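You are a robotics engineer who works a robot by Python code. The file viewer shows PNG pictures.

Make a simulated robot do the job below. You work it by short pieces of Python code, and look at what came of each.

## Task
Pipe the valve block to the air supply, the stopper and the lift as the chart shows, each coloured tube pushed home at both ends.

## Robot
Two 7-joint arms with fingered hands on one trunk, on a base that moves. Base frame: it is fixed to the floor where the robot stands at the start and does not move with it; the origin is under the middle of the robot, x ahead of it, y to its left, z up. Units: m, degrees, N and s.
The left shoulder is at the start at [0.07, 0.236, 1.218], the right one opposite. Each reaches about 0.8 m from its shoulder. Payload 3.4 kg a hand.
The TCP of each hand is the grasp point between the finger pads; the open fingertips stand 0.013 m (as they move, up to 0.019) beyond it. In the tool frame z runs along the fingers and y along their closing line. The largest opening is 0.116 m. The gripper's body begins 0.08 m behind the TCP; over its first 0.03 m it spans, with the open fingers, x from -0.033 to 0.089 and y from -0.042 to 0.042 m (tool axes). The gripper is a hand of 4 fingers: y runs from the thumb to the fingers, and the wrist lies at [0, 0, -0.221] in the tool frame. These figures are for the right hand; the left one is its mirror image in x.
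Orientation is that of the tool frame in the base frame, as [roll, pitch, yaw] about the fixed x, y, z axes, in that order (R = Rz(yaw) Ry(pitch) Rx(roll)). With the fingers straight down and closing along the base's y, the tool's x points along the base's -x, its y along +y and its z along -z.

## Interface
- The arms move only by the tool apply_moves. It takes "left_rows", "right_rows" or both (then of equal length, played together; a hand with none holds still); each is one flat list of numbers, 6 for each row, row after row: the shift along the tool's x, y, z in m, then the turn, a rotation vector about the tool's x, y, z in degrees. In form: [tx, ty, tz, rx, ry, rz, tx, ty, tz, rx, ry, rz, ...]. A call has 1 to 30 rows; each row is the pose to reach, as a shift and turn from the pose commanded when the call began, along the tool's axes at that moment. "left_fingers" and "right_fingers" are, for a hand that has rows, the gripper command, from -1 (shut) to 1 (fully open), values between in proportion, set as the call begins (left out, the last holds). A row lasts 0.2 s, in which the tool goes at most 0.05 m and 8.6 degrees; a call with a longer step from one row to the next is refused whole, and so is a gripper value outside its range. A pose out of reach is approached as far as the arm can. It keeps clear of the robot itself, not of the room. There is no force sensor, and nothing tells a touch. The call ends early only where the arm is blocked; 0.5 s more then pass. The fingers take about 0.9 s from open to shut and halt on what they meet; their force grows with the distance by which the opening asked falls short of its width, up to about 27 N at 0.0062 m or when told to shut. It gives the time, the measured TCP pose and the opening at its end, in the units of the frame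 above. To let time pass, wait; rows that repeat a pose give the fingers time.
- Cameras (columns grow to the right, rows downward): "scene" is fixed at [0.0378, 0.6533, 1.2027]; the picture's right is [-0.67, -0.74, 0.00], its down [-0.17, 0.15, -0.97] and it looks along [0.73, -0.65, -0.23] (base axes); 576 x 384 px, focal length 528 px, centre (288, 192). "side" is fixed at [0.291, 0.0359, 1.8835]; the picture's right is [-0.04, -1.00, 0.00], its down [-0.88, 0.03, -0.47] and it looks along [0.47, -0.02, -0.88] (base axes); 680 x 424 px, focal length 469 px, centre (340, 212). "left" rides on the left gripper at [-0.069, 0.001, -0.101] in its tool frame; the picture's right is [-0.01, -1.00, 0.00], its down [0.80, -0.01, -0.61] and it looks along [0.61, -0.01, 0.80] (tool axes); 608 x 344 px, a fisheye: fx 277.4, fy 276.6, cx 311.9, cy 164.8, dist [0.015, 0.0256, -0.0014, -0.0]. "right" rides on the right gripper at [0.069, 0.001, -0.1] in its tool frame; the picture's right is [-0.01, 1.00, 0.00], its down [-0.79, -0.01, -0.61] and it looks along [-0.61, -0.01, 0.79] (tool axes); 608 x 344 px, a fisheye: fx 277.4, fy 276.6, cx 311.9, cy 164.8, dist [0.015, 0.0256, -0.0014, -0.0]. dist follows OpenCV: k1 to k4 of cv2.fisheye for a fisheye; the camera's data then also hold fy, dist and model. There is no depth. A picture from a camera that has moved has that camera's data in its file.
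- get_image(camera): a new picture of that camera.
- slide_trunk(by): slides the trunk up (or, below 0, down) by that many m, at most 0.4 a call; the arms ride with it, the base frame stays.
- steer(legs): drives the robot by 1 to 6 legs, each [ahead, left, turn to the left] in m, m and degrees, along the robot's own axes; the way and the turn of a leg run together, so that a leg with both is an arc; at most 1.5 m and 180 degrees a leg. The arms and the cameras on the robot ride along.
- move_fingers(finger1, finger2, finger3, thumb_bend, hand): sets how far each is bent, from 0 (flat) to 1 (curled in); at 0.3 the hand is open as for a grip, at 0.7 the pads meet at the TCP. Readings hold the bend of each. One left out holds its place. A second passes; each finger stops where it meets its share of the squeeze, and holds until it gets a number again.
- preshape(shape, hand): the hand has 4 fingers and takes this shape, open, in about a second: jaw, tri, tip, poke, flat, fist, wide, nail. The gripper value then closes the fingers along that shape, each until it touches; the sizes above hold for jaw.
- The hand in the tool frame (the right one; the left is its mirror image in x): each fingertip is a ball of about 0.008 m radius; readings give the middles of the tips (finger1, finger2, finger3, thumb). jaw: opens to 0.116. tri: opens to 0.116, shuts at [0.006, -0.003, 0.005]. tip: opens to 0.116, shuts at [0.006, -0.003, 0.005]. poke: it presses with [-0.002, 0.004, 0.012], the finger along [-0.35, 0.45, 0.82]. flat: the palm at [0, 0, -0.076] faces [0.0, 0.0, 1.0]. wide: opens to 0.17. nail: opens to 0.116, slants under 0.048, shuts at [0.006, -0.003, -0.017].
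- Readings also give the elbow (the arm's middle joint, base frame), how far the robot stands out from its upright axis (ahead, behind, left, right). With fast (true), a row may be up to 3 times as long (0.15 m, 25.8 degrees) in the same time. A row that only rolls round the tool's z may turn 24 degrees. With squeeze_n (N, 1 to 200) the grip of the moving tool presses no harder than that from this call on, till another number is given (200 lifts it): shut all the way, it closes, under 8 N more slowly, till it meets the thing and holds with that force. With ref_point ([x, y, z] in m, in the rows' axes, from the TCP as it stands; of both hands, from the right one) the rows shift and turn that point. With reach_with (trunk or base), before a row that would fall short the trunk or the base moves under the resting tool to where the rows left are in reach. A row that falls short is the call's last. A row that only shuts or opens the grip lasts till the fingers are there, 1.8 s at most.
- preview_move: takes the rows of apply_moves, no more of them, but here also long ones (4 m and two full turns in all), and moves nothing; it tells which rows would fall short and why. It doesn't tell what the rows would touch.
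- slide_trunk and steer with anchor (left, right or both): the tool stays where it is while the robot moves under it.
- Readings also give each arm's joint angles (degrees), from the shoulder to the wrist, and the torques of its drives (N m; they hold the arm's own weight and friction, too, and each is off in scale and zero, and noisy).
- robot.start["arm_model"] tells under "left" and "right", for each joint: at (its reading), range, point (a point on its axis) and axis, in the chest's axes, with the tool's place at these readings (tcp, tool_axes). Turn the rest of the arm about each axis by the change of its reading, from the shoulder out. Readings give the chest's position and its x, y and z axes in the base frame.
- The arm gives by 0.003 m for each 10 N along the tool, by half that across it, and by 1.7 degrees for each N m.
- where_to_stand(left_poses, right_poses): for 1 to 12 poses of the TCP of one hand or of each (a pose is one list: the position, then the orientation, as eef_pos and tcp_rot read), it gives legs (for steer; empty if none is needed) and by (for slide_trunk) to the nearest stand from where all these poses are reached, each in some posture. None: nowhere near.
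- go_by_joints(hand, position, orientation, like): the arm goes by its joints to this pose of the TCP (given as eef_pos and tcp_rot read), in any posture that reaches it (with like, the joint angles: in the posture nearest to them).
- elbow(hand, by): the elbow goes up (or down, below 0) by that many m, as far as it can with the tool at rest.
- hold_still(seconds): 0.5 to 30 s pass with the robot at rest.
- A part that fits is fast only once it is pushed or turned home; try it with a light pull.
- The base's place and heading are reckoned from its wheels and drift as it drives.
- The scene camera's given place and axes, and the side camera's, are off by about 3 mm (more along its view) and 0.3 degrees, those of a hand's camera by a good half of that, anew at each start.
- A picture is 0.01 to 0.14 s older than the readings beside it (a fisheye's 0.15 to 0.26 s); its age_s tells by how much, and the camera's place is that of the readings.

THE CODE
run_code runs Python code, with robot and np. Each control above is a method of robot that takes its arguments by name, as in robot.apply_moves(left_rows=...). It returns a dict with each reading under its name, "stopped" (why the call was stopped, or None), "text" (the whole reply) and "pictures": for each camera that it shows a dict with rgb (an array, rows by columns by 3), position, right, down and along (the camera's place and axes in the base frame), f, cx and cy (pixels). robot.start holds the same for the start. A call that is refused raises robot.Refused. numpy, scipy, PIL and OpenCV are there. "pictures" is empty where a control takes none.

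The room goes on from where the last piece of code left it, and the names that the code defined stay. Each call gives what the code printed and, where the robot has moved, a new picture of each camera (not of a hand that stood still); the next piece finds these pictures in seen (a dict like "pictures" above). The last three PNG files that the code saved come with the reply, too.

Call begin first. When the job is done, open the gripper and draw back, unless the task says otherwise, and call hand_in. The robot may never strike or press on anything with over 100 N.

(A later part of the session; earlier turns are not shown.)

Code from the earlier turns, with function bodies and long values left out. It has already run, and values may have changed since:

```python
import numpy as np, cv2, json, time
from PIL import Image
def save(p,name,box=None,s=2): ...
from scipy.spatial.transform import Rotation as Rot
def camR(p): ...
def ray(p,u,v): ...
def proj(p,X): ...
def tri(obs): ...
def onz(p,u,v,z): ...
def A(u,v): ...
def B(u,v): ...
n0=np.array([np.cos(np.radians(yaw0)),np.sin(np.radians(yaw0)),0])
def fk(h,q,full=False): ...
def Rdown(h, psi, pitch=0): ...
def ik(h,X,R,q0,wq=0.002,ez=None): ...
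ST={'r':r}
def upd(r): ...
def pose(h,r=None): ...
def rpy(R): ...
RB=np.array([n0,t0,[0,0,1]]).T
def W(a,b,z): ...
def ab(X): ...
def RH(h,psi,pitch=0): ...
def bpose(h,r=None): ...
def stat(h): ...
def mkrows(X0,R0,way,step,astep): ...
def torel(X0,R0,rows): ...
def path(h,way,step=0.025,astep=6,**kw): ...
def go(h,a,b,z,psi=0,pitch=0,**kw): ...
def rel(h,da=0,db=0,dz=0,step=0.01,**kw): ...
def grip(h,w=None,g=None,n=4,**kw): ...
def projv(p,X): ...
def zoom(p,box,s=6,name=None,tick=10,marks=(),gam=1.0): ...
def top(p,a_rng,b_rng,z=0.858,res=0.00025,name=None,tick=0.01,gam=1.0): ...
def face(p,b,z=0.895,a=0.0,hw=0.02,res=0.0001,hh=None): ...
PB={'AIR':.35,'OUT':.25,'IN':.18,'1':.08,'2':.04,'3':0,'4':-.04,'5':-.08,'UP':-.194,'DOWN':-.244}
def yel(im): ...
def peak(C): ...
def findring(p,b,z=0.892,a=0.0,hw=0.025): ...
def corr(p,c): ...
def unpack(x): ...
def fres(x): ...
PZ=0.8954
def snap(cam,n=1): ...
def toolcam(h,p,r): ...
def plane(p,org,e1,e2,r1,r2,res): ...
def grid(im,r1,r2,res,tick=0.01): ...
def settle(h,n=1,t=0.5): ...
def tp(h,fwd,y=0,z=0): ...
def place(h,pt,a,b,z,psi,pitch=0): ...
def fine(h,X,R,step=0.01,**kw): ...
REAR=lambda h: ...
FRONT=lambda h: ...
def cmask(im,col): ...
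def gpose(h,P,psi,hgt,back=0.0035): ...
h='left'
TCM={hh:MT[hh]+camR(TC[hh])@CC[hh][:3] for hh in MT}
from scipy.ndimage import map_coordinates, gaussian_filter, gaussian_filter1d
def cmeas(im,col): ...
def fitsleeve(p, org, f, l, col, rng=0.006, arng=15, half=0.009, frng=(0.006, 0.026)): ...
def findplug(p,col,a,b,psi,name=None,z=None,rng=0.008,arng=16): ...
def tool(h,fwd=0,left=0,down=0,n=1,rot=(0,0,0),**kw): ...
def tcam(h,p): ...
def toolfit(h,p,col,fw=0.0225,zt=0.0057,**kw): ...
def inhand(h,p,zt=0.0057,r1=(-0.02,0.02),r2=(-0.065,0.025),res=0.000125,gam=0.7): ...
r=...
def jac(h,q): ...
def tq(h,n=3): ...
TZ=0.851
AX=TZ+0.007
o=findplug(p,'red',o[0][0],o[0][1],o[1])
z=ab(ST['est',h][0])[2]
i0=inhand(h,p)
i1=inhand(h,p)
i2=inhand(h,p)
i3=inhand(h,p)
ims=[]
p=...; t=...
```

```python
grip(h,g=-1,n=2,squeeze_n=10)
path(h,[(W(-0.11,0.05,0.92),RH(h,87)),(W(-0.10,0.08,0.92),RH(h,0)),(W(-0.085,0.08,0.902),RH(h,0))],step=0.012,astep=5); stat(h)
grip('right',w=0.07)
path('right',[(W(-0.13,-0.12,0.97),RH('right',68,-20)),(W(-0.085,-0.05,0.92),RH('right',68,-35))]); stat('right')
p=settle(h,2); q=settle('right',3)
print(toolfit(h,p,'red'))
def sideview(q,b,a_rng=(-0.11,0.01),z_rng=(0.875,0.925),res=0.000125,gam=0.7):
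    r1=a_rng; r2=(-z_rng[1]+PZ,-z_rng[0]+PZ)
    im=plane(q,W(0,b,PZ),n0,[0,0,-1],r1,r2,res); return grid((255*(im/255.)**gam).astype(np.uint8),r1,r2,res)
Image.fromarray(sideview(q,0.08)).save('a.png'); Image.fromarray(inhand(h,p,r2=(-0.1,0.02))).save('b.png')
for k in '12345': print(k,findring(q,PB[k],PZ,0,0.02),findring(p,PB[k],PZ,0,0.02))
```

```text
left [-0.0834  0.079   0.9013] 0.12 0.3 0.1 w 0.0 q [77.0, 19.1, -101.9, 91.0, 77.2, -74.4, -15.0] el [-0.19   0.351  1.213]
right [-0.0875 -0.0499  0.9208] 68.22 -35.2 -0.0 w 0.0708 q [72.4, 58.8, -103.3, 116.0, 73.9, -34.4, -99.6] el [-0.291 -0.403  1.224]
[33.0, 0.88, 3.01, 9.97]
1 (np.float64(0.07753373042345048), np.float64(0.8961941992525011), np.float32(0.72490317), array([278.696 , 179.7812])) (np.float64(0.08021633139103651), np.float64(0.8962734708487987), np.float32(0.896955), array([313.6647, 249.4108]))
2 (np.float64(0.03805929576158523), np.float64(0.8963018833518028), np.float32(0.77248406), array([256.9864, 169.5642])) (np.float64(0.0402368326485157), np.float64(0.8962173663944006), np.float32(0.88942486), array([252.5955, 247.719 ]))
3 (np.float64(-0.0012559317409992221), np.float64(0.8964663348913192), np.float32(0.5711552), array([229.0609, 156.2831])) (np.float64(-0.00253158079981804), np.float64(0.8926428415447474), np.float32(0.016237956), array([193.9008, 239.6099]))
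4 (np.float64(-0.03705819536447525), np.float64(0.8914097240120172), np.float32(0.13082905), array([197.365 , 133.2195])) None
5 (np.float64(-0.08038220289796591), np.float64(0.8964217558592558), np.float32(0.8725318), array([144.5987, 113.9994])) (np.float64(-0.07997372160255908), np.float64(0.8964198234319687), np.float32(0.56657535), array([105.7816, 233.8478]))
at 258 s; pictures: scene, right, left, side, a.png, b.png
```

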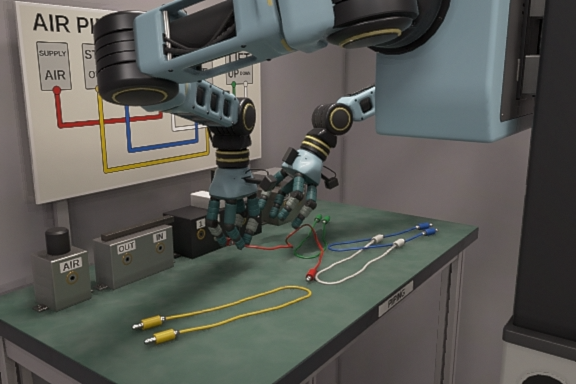

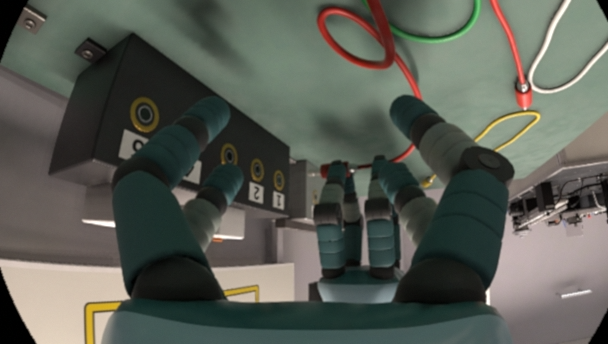

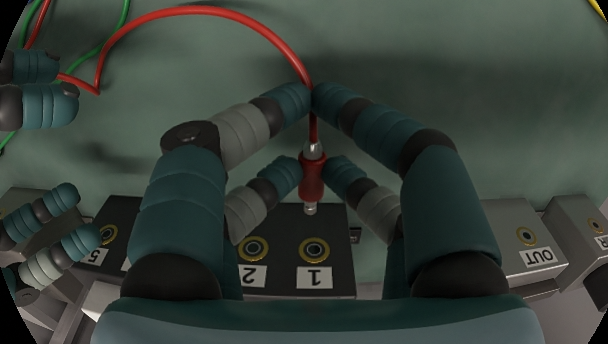

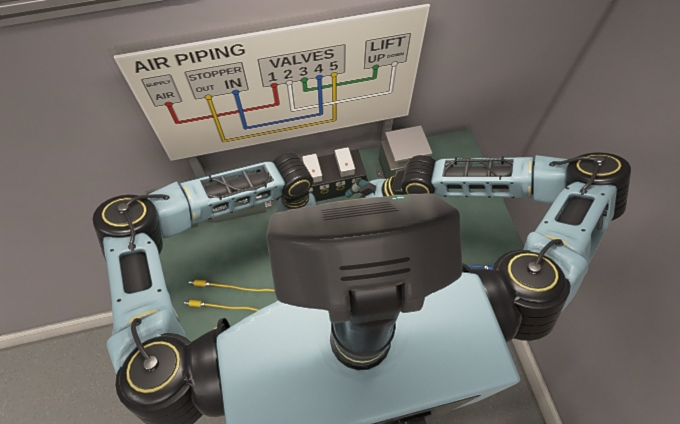

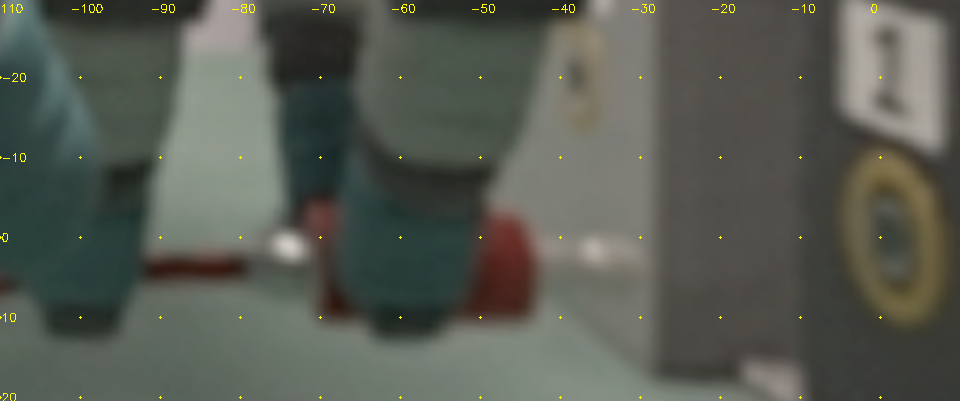

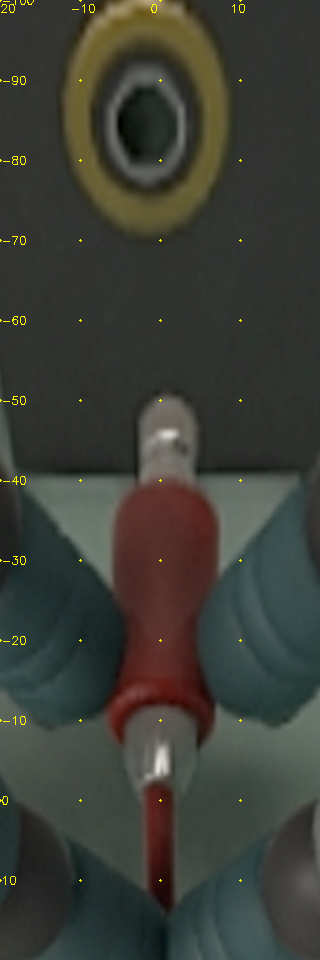

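```python
def adj(h,da=0,db=0,dz=0,dpsi=0,dpit=0,ref=0.052,step=0.004,extra=0,**kw):
    X0,R0=pose(h); pt=tp(h,ref,0,0.007); dR=RB@Rot.from_euler('zy',[dpsi,dpit],degrees=True).as_matrix()@RB.T
    R=dR@R0; X=X0+R0@pt+RB@np.array([da,db,dz])-R@pt
    rows=mkrows(X0,R0,[(X,R)],step,3); rows+=[rows[-1]]*extra
    return upd(robot.apply_moves(**{h+'_rows':torel(X0,R0,rows)},**kw))
grip(h,g=-1,n=2,squeeze_n=7)
adj(h,0.024,0.0025,0.0044,1.5,-2)
p=settle(h,2); q=snap('right',3); stat(h); print(toolfit(h,p,'red'))
Image.fromarray(sideview(q,0.08,(-0.08,0.02))).save('a.png'); Image.fromarray(inhand(h,p,r2=(-0.08,0.01))).save('b.png')
```

```text
left [-0.0614  0.0796  0.9044] 1.52 -2.0 -0.2 w 0.0 q [77.3, 18.5, -101.3, 88.0, 76.0, -73.7, -15.6] el [-0.186  0.351  1.215]
[32.97, -1.1, -9.46, 11.74]
at 261 s; pictures: scene, left, side, a.png, b.png
```

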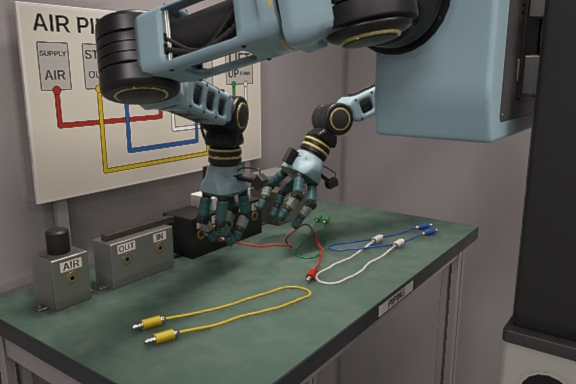

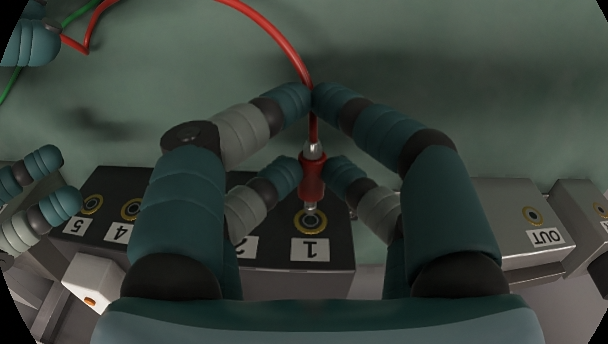

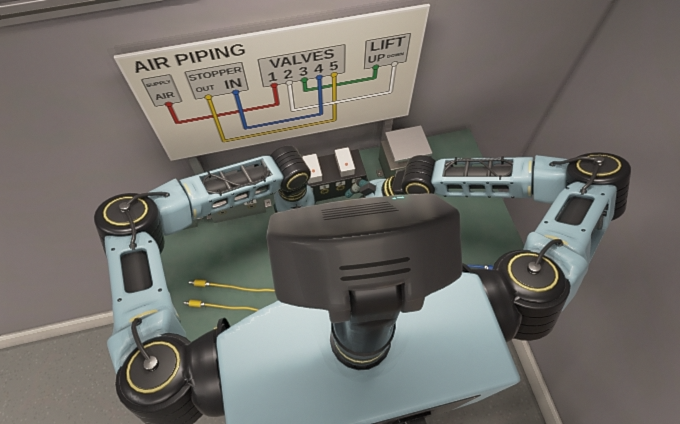

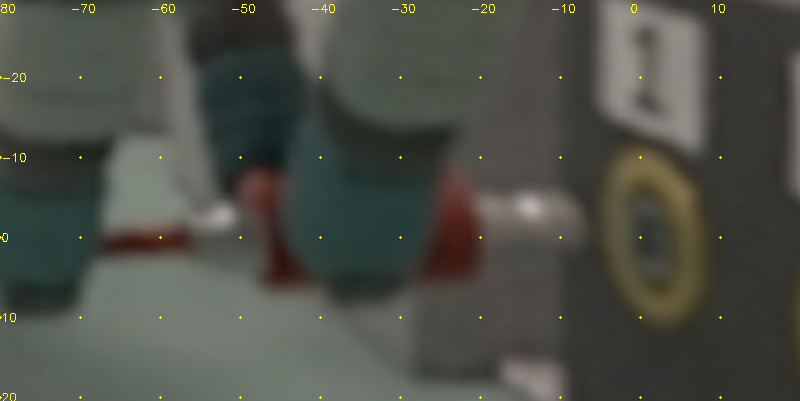

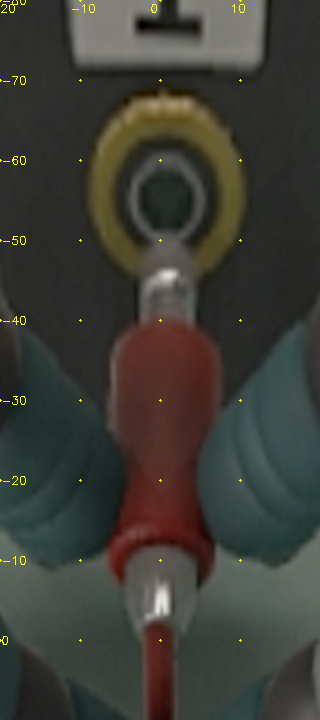

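```python
def force(h,t0,t1):
    J=jac(h,ST['r'][h+'_joint angles']); w=np.array([1,1,1,1,2,2,0.01])
    F=np.linalg.lstsq(J*w[:,None],(t1-t0)*w,rcond=None)[0]
    return (RB.T@(np.array(ST['r']['chest axes']).T@F)).round(1)
adj(h,0.004,0,-0.002,0,1.5); T0=tq(h)
p=settle(h,2); q=snap('right',3); A1=[sideview(q,0.08,(-0.06,0.015),(0.878,0.913))]; B1=[inhand(h,p,r2=(-0.07,0.005))]
for d in (0.006,0.004):
    adj(h,d,step=0.002); T1=tq(h); p=settle(h,2); q=snap('right',3); print(bpose(h),force(h,T0,T1))
    A1.append(sideview(q,0.08,(-0.06,0.015),(0.878,0.913))); B1.append(inhand(h,p,r2=(-0.07,0.005)))
Image.fromarray(np.vstack(A1)).save('a.png'); Image.fromarray(np.hstack(B1)).save('b.png')
```

```text
(array([-0.0525,  0.0793,  0.9038]), np.float64(1.52), np.float64(-0.6), np.float64(-0.1)) [ 0.1 -0.1  0.1]
(array([-0.0456,  0.0793,  0.9045]), np.float64(1.62), np.float64(-0.7), np.float64(-0.1)) [-0.  -0.2 -0.6]
at 270 s; pictures: scene, left, side, a.png, b.png
```

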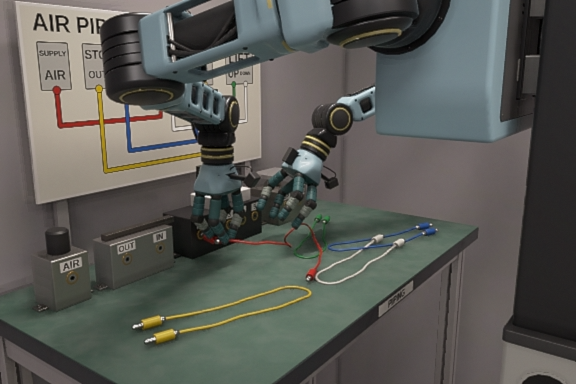

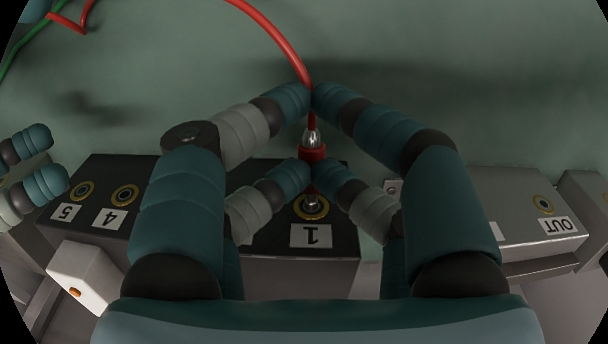

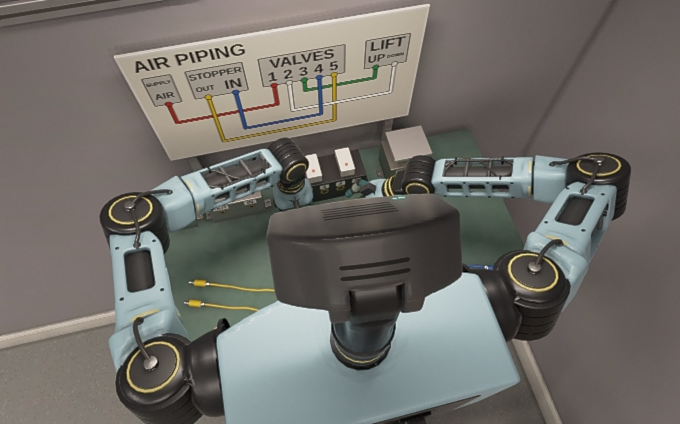

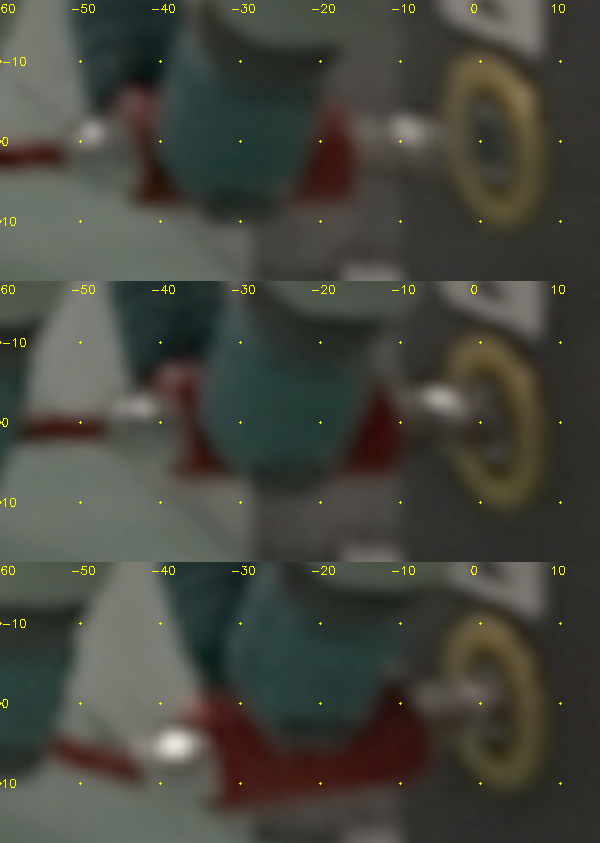

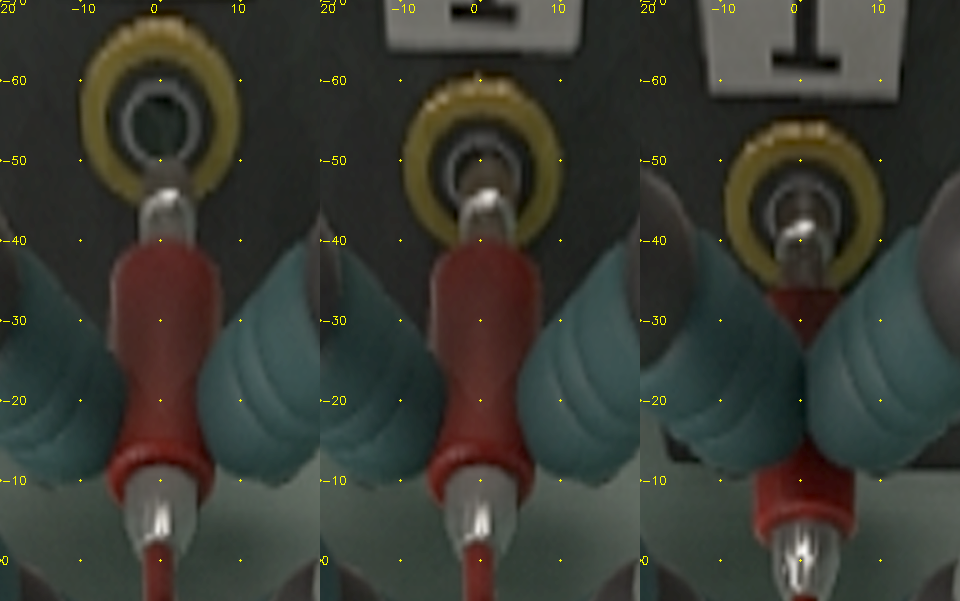

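```python
def views(h,o,b,n=3):
    p=settle(h,2); q=snap(o,n); return sideview(q,b,(-0.075,0.015),(0.875,0.915)),inhand(h,p,r2=(-0.06,0.025))
def show(L):
    Image.fromarray(np.vstack([x[0] for x in L])).save('a.png'); Image.fromarray(np.hstack([x[1] for x in L])).save('b.png')
r=upd(robot.move_fingers(finger2=0.615,finger3=0.615,hand=h)); print(r['left_fingertips'],r['left_bend'])
L=[views(h,'right',0.08)]
adj(h,0,0,0.0,0,10,ref=-0.019); stat(h); L.append(views(h,'right',0.08)); show(L)
```

```text
[[-0.0191, 0.0084, 0.0059], [0.0186, 0.018, 0.0049], [0.0189, -0.0122, 0.0017], [-0.019, -0.0056, 0.0059]] [0.69, 0.62, 0.68, 0.7]
left [-0.0453  0.0818  0.9012] 1.62 9.5 0.1 w 0.0 q [74.6, 12.5, -97.0, 69.7, 87.4, -80.0, -30.6] el [-0.185  0.32   1.204]
at 275 s; pictures: scene, left, side, a.png, b.png
```

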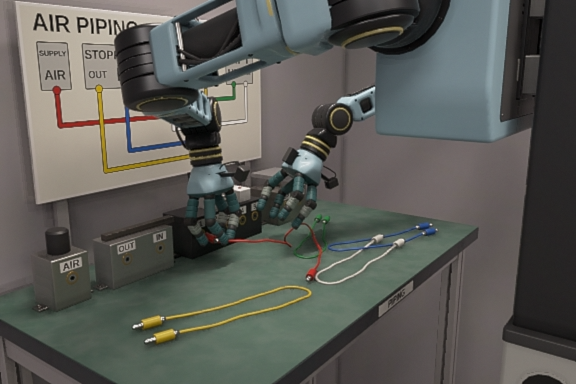

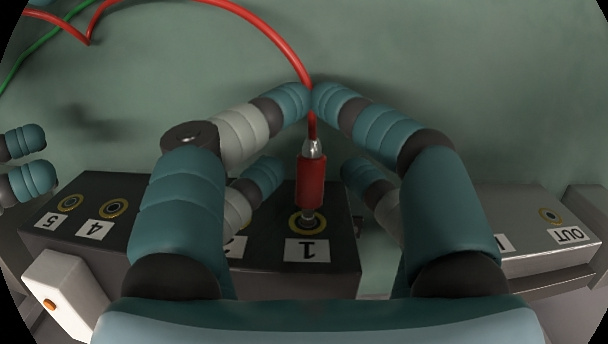

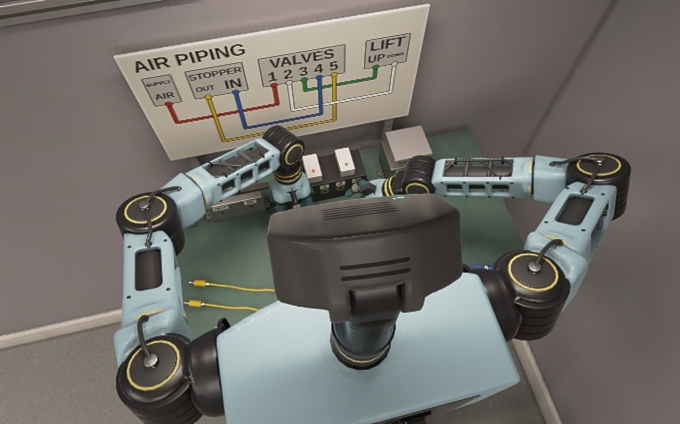

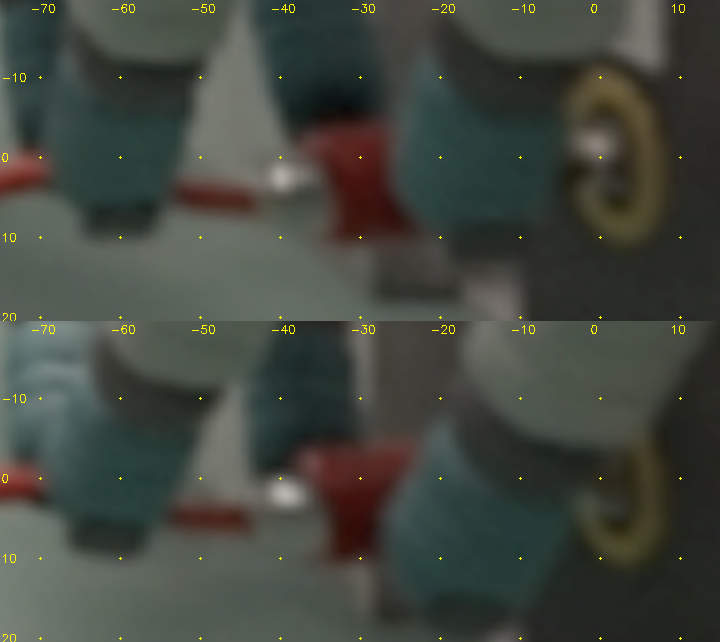

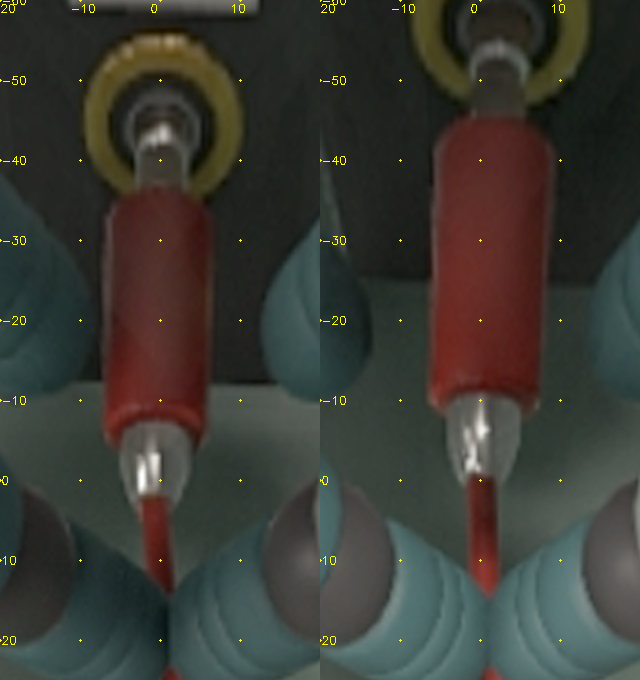

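```python
adj(h,0,-0.001,0.0,0,1.5,ref=-0.019)
r=grip(h,g=-1,n=5,squeeze_n=10); print(r['left_fingertips']); L=[views(h,'right',0.08)]
adj(h,0,0,0,0,-5,ref=0.048); r=grip(h,g=-1,n=4,squeeze_n=20); print(r['left_fingertips']); stat(h); L.append(views(h,'right',0.08))
r=grip(h,g=-1,n=4,squeeze_n=200); print(r['left_fingertips']); L.append(views(h,'right',0.08)); show(L)
```

```text
[[-0.0186, 0.0093, 0.0066], [0.0185, 0.0061, 0.0067], [0.0191, -0.0074, 0.0062], [-0.0186, -0.0052, 0.0059]]
[[-0.0184, 0.0068, 0.0054], [0.0184, 0.0049, 0.0048], [0.0186, -0.0052, 0.0059], [-0.0184, -0.0023, 0.0031]]
left [-0.0473  0.0795  0.8957] 1.52 6.1 0.0 w 0.0 q [75.5, 13.5, -99.3, 73.5, 85.1, -76.7, -27.2] el [-0.185  0.327  1.207]
[[-0.0184, 0.0068, 0.0054], [0.0198, 0.0042, 0.0044], [0.0186, -0.0056, 0.0048], [-0.0194, -0.0019, 0.0026]]
at 285 s; pictures: scene, left, side, a.png, b.png
```

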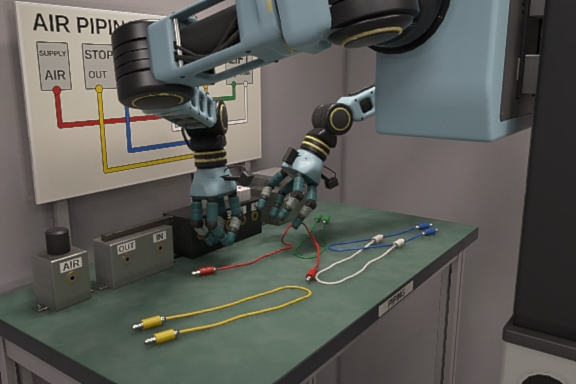

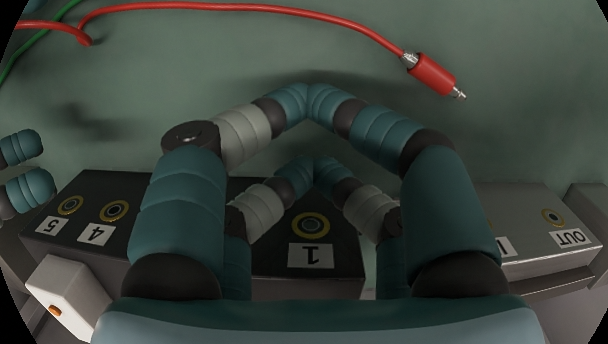

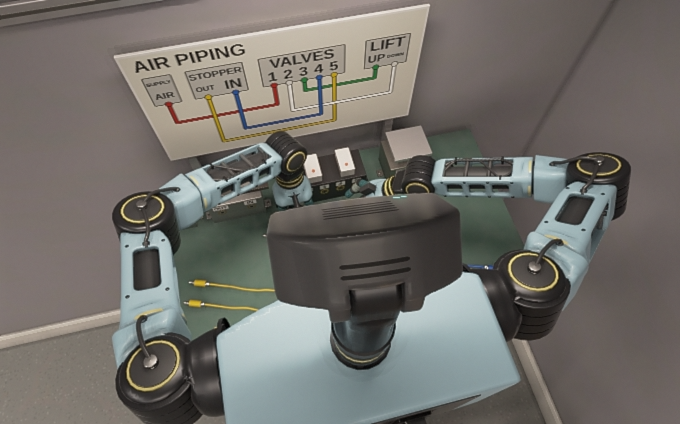

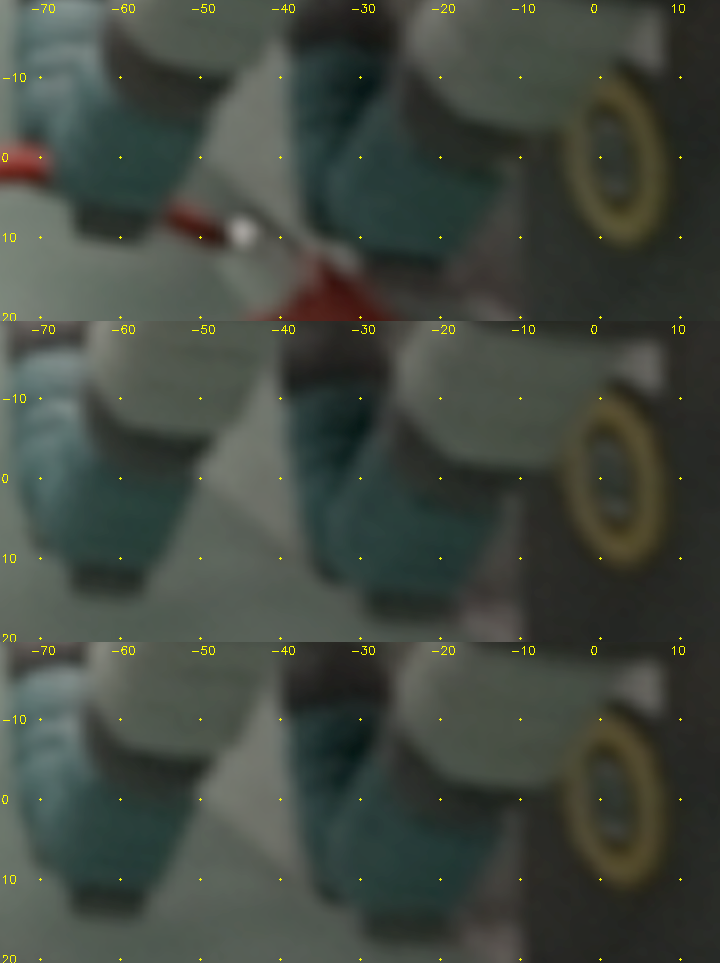

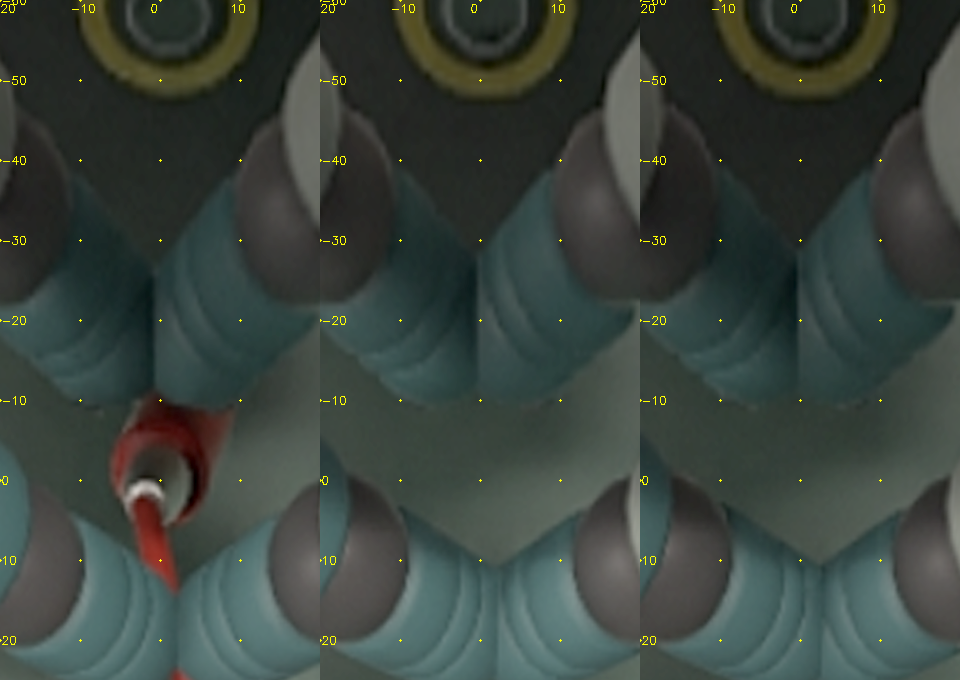

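```python
grip(h,w=0.024,squeeze_n=6)
path(h,[(W(-0.075,0.08,0.91),RH(h,0)),(W(-0.10,0.13,0.93),RH(h,45))]); p=settle(h,2)
top(p,(-0.16,-0.02),(0.06,0.24),AX,0.00025,'a.png',0.02)
```

```text
at 291 s; pictures: scene, left, side, a.png
```

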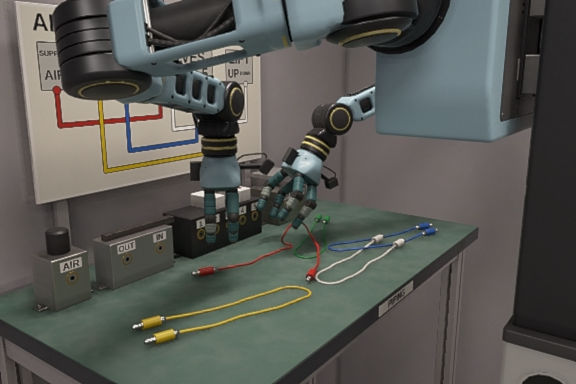

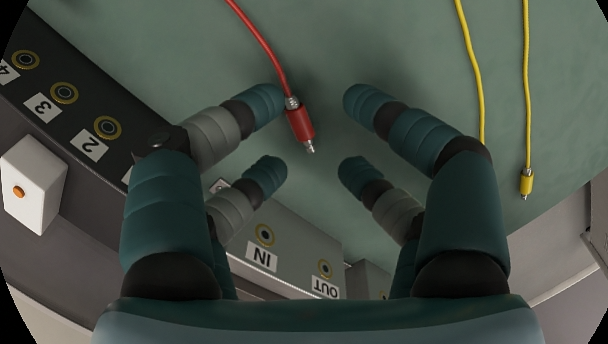

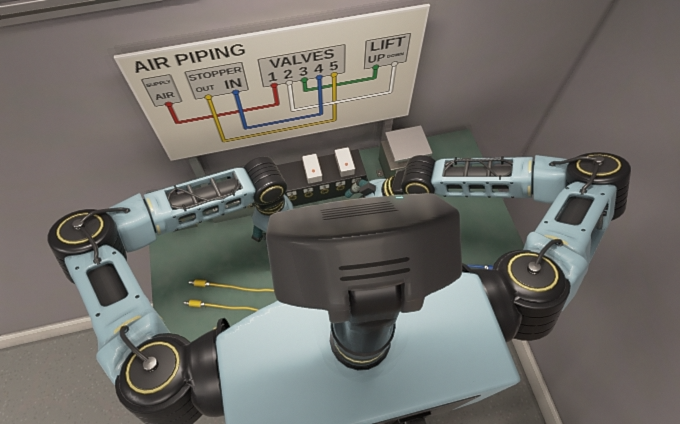

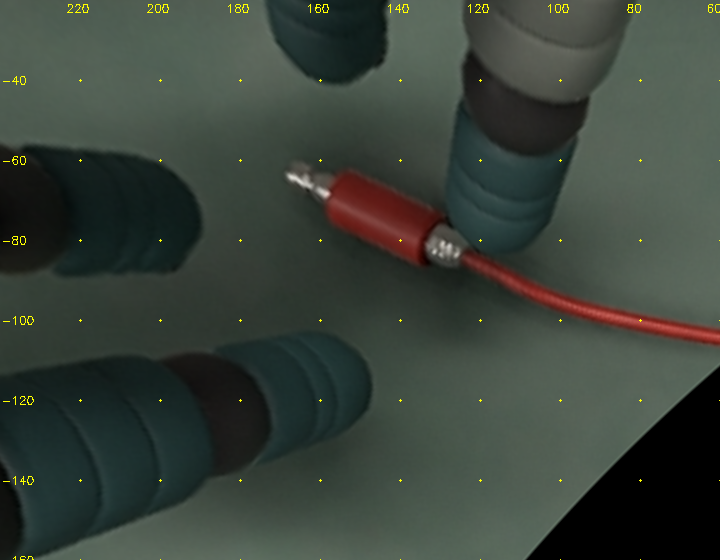

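```python
def descend(h,col,a,b,psi,back=0.0035,w=0.024,zt=0.863,verbose=True):
    path(h,[gpose(h,(a,b),psi,0.022,back)],step=0.015); p=settle(h,2); o=findplug(p,col,a,b,psi)
    if verbose: print('hover',o)
    fine(h,*gpose(h,o[0],o[1],0.005,back),step=0.008); p=settle(h,2); o2=findplug(p,col,o[0][0],o[0][1],o[1],rng=0.004,arng=6)
    X,R=ST['est',h]; z=ab(X)[2]; d=R.T@(W(*o2[0])-(p['position']-R@TCM[h])); s=1 if h=='right' else -1
    tool(h,fwd=-s*d[0]-0.019-back,left=s*d[1]-YC[h],down=z-zt,n=2); p=settle(h,2)
    if verbose: print(o2,toolfit(h,p,col),ab(ST['est',h][0]))
    return p
YC={'left':0.0005,'right':0.0}
def fgap(h,p,zt=0.0057):
    s=1 if h=='right' else -1
    im=plane(tcam(h,p),[0,0,zt],[0,-s,0],[s,0,0],(-0.02,0.02),(-0.024,-0.017),0.0001).astype(float)
    m=((im[...,2]+im[...,1])/2-im[...,0]).mean(0); g=np.gradient(gaussian_filter1d(m,2))
    return (np.argmin(g[100:200])-100)/10,(np.argmax(g[200:300]))/10
p=descend(h,'red',-0.074,0.143,65); ims=[inhand(h,p,r2=(-0.058,0.02))]
for sq in (1,2.5,5):
    r=grip(h,g=-1,n=8,squeeze_n=sq); p=settle(h,2); print(sq,fgap(h,p),r['left_fingertips'],r['left_bend']); ims.append(inhand(h,p,r2=(-0.058,0.02)))
Image.fromarray(np.hstack(ims)).save('a.png')
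```

```text
hover (array([-0.076 ,  0.1413,  0.858 ]), 65.0, np.float64(0.0132))
(array([-0.0763,  0.1412,  0.858 ]), 65.0, np.float64(0.0128)) [34.67, 0.05, -0.95, 13.2] [-0.0849  0.1226  0.8634]
1 (np.float64(-5.3), np.float64(5.8)) [[-0.0193, 0.008, 0.006], [0.0192, 0.0132, 0.0053], [0.0193, -0.012, 0.004], [-0.0192, -0.0079, 0.0054]] [0.69, 0.66, 0.67, 0.7]
2.5 (np.float64(-4.6), np.float64(5.4)) [[-0.0188, 0.0094, 0.0065], [0.0185, 0.013, 0.0048], [0.0192, -0.0111, 0.0057], [-0.02, -0.0071, 0.0062]] [0.69, 0.66, 0.67, 0.7]
5 (np.float64(-4.4), np.float64(5.0)) [[-0.0188, 0.008, 0.0063], [0.0185, 0.013, 0.0048], [0.0191, -0.0113, 0.0051], [-0.02, -0.0071, 0.0062]] [0.69, 0.67, 0.68, 0.7]
at 303 s; pictures: scene, left, side, a.png
```

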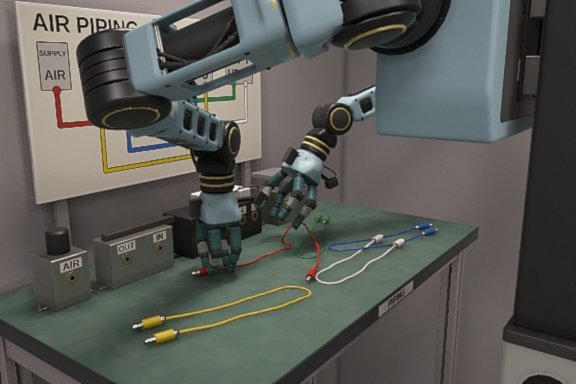

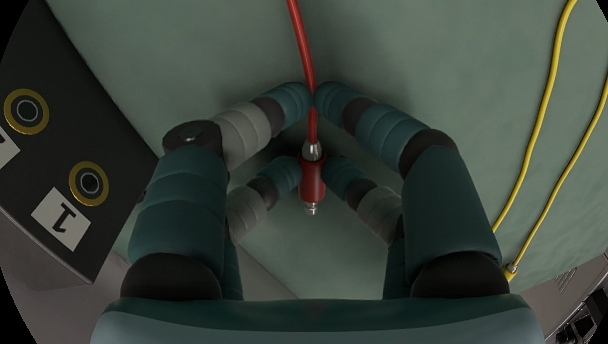

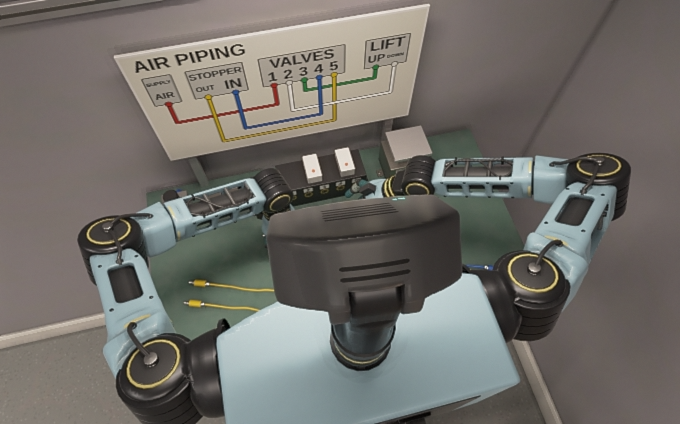

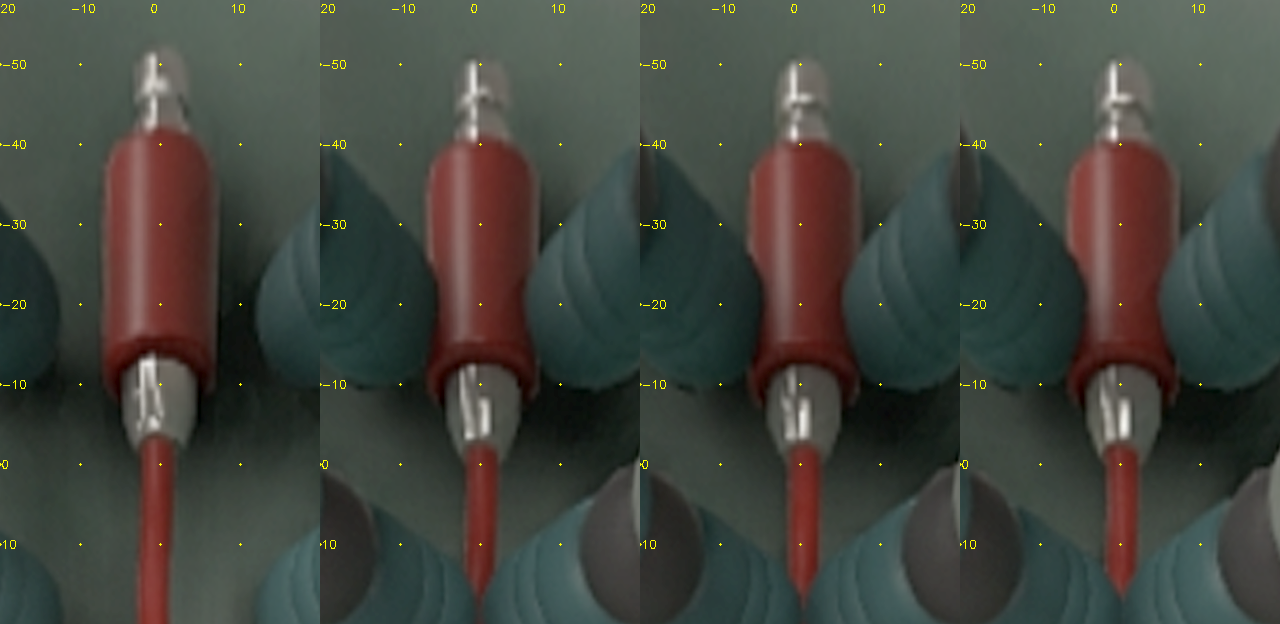

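```python
tool(h,down=-0.012,n=3)
path(h,[(W(-0.135,0.09,0.878),RH(h,0))],step=0.01,astep=5); p=settle(h,2); print(toolfit(h,p,'red'),fgap(h,p)); stat(h)
path('right',[(W(-0.11,-0.045,0.925),RH('right',85,-45)),(W(-0.115,-0.02,0.905),RH('right',90,-52))]); stat('right'); q=settle('right',4); print(ab(q['position']))
Image.fromarray(sideview(q,0.09,(-0.18,-0.07),(0.84,0.90),0.0001)).save('a.png'); Image.fromarray(inhand(h,p)).save('b.png'); print(ab(ST['est',h][0]))
```

```text
[32.82, 0.84, 3.65, 10.06] (np.float64(-4.3), np.float64(4.8))
left [-0.1351  0.0904  0.8768] 0.22 0.2 0.1 w 0.0 q [76.3, 22.8, -107.5, 101.7, 72.2, -70.9, -6.0] el [-0.192  0.371  1.209]
right [-0.1145 -0.0189  0.905 ] 89.82 -52.0 0.31 w 0.0709 q [57.5, 56.0, -93.5, 102.5, 122.1, -34.2, -168.2] el [-0.3   -0.393  1.183]
[-0.1142 -0.1432  0.9125]
[-0.1351  0.0899  0.8766]
at 310 s; pictures: scene, right, left, side, a.png, b.png
```

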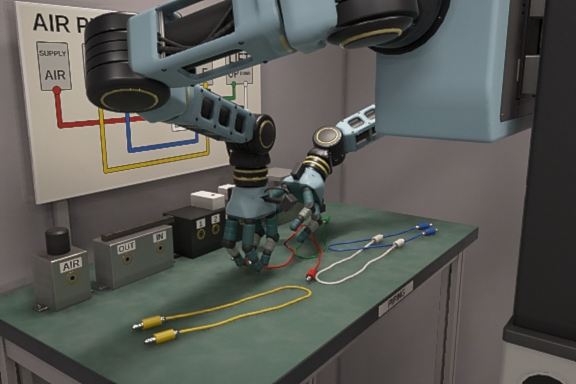

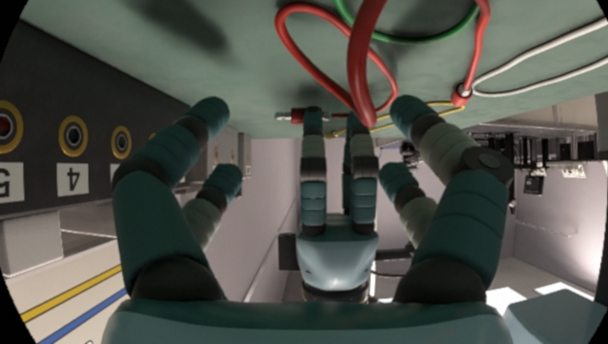

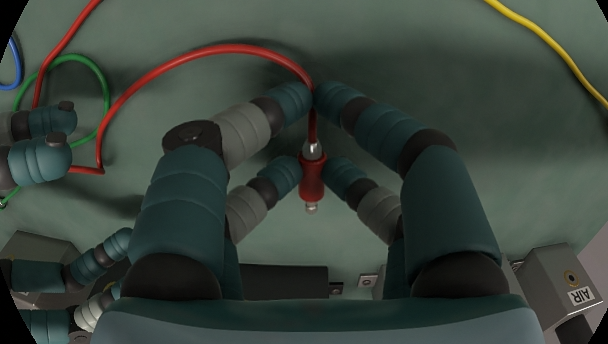

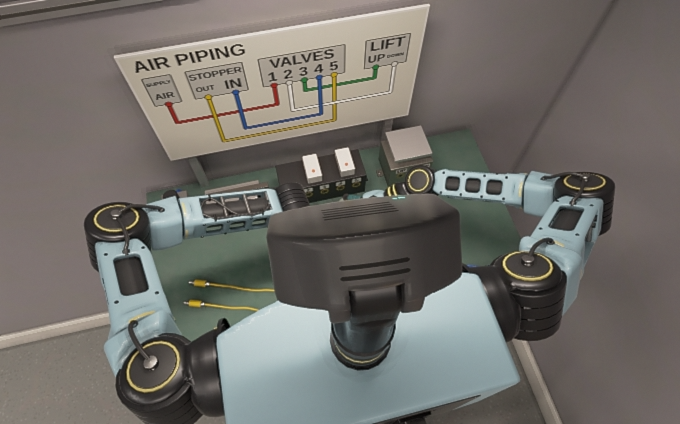

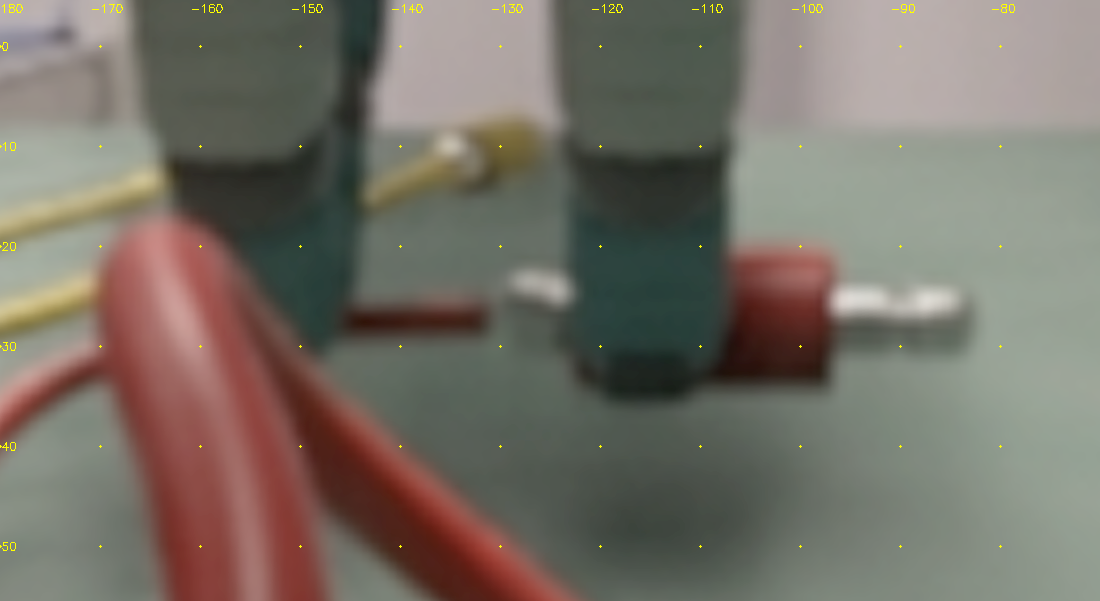

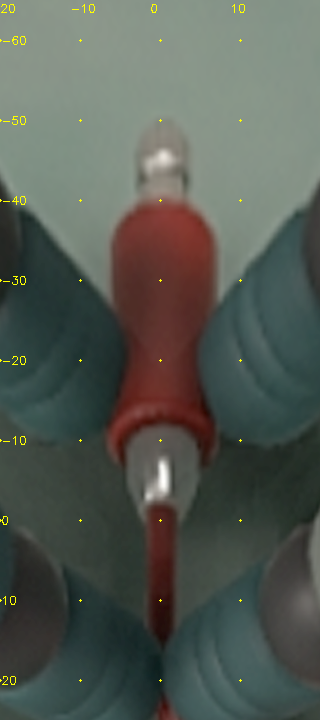

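```python
def sv(n=3,b=0.09,ar=(-0.16,-0.075),zr=(0.842,0.885)): return sideview(snap('right',n),b,ar,zr,0.000125)
def rep(tag,col='red'):
    p=settle(h,2); t=toolfit(h,p,col); print(tag,t[0],[float(x) for x in fgap(h,p)],'z',ab(ST['est',h][0])[2].round(4),[f[2] for f in ST['r'][h+'_fingertips']]); return p
grip(h,g=-1,n=2,squeeze_n=2)
adj(h,0,0,-0.006,0,5,ref=0.019); p=rep('pitched'); z=ab(ST['est',h][0]+ST['est',h][1]@FRONT(h))[2]
adj(h,0,0,0.8575-z,step=0.002); rep('down'); ims=[sv()]
grip(h,g=-1,n=4,squeeze_n=12); rep('12'); ims.append(sv())
adj(h,0,0,0.012,step=0.003); rep('lift'); ims.append(sv())
grip(h,g=-1,n=4,squeeze_n=18); rep('18'); ims.append(sv())
Image.fromarray(np.vstack([np.hstack(ims[:2]),np.hstack(ims[2:])])).save('a.png')
```

```text
pitched 32.58 [-4.6, 5.4] z 0.8719 [0.0064, 0.0048, 0.0049, 0.0062]
down 34.87 [-4.9, 5.4] z 0.8663 [0.0064, 0.0048, 0.0049, 0.0062]
12 35.3 [-4.1, 4.8] z 0.866 [0.0054, 0.0034, 0.004, 0.0062]
lift 34.38 [-3.9, 4.5] z 0.8764 [0.0054, 0.0034, 0.004, 0.0062]
18 33.7 [-3.6, 4.2] z 0.8763 [0.007, 0.0034, 0.004, 0.0048]
at 319 s; pictures: scene, left, side, a.png
```

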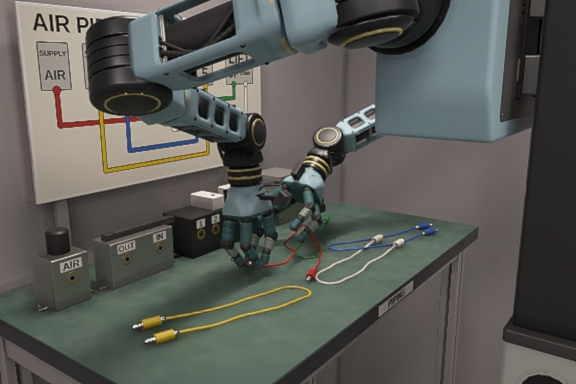

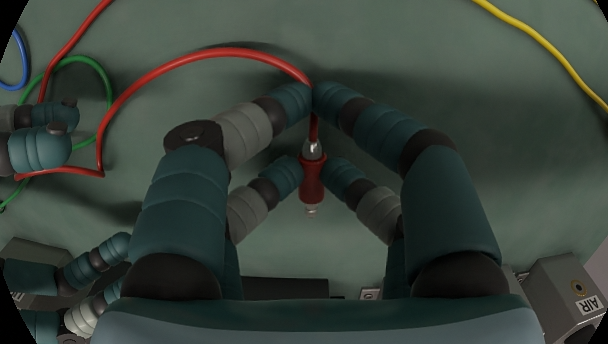

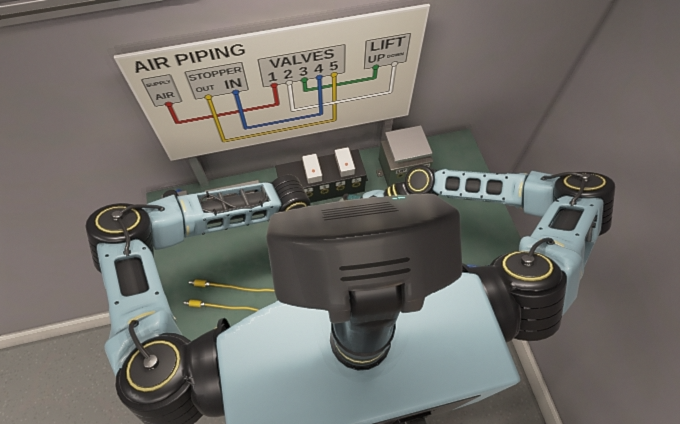

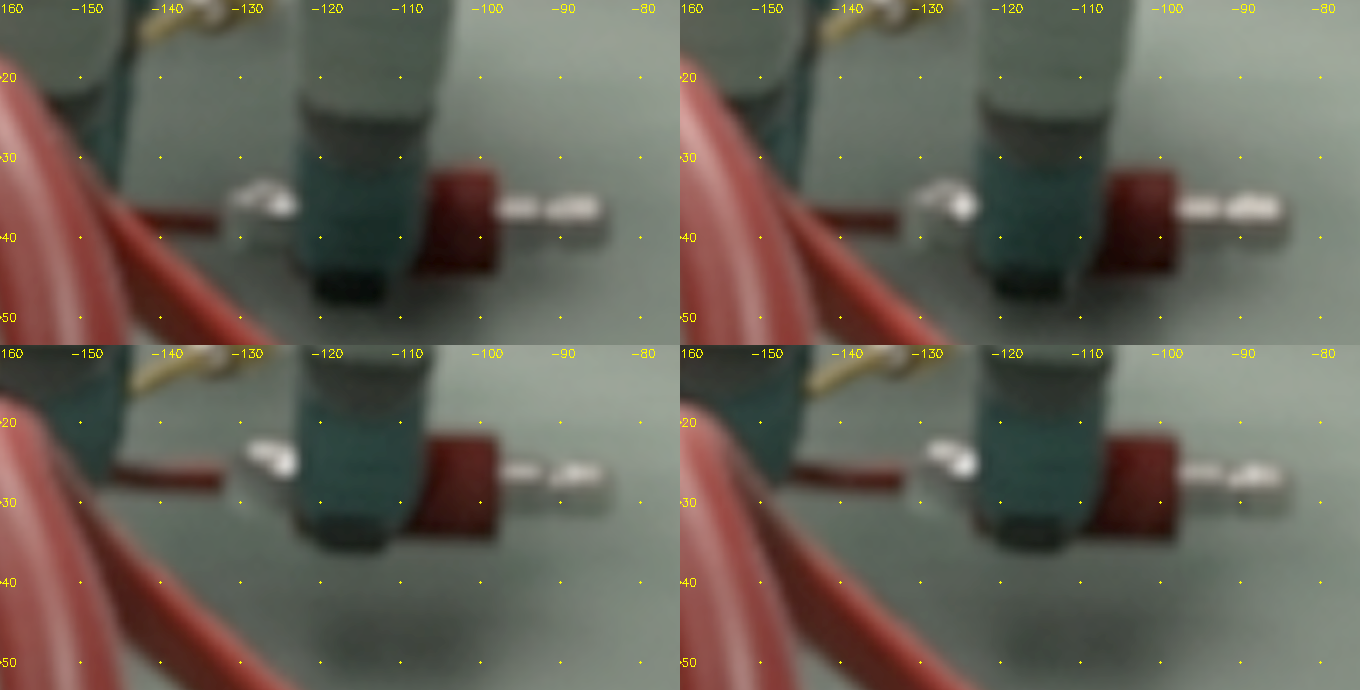

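```python
grip(h,g=-1,n=2,squeeze_n=4)
adj(h,0,0,-0.010,0,-3,ref=0.019,step=0.003); grip(h,w=0.026); adj(h,0,0,0.03,0,-2,ref=0.019,step=0.01)
p=settle(h,2); o=findplug(p,'red',-0.111,0.09,0,'b.png',arng=40); print(o)
upd(robot.preshape(shape='nail',hand=h)); grip(h,w=0.024); stat(h)
```

```text
(array([-0.1136,  0.0984,  0.858 ]), 13.13, np.float64(0.0132))
left [-0.1351  0.0895  0.8942] 0.22 0.3 -0.2 w 0.0239 q [77.2, 23.9, -105.6, 103.9, 73.0, -72.9, -5.6] el [-0.195  0.375  1.214]
at 328 s; pictures: scene, left, side, b.png
```

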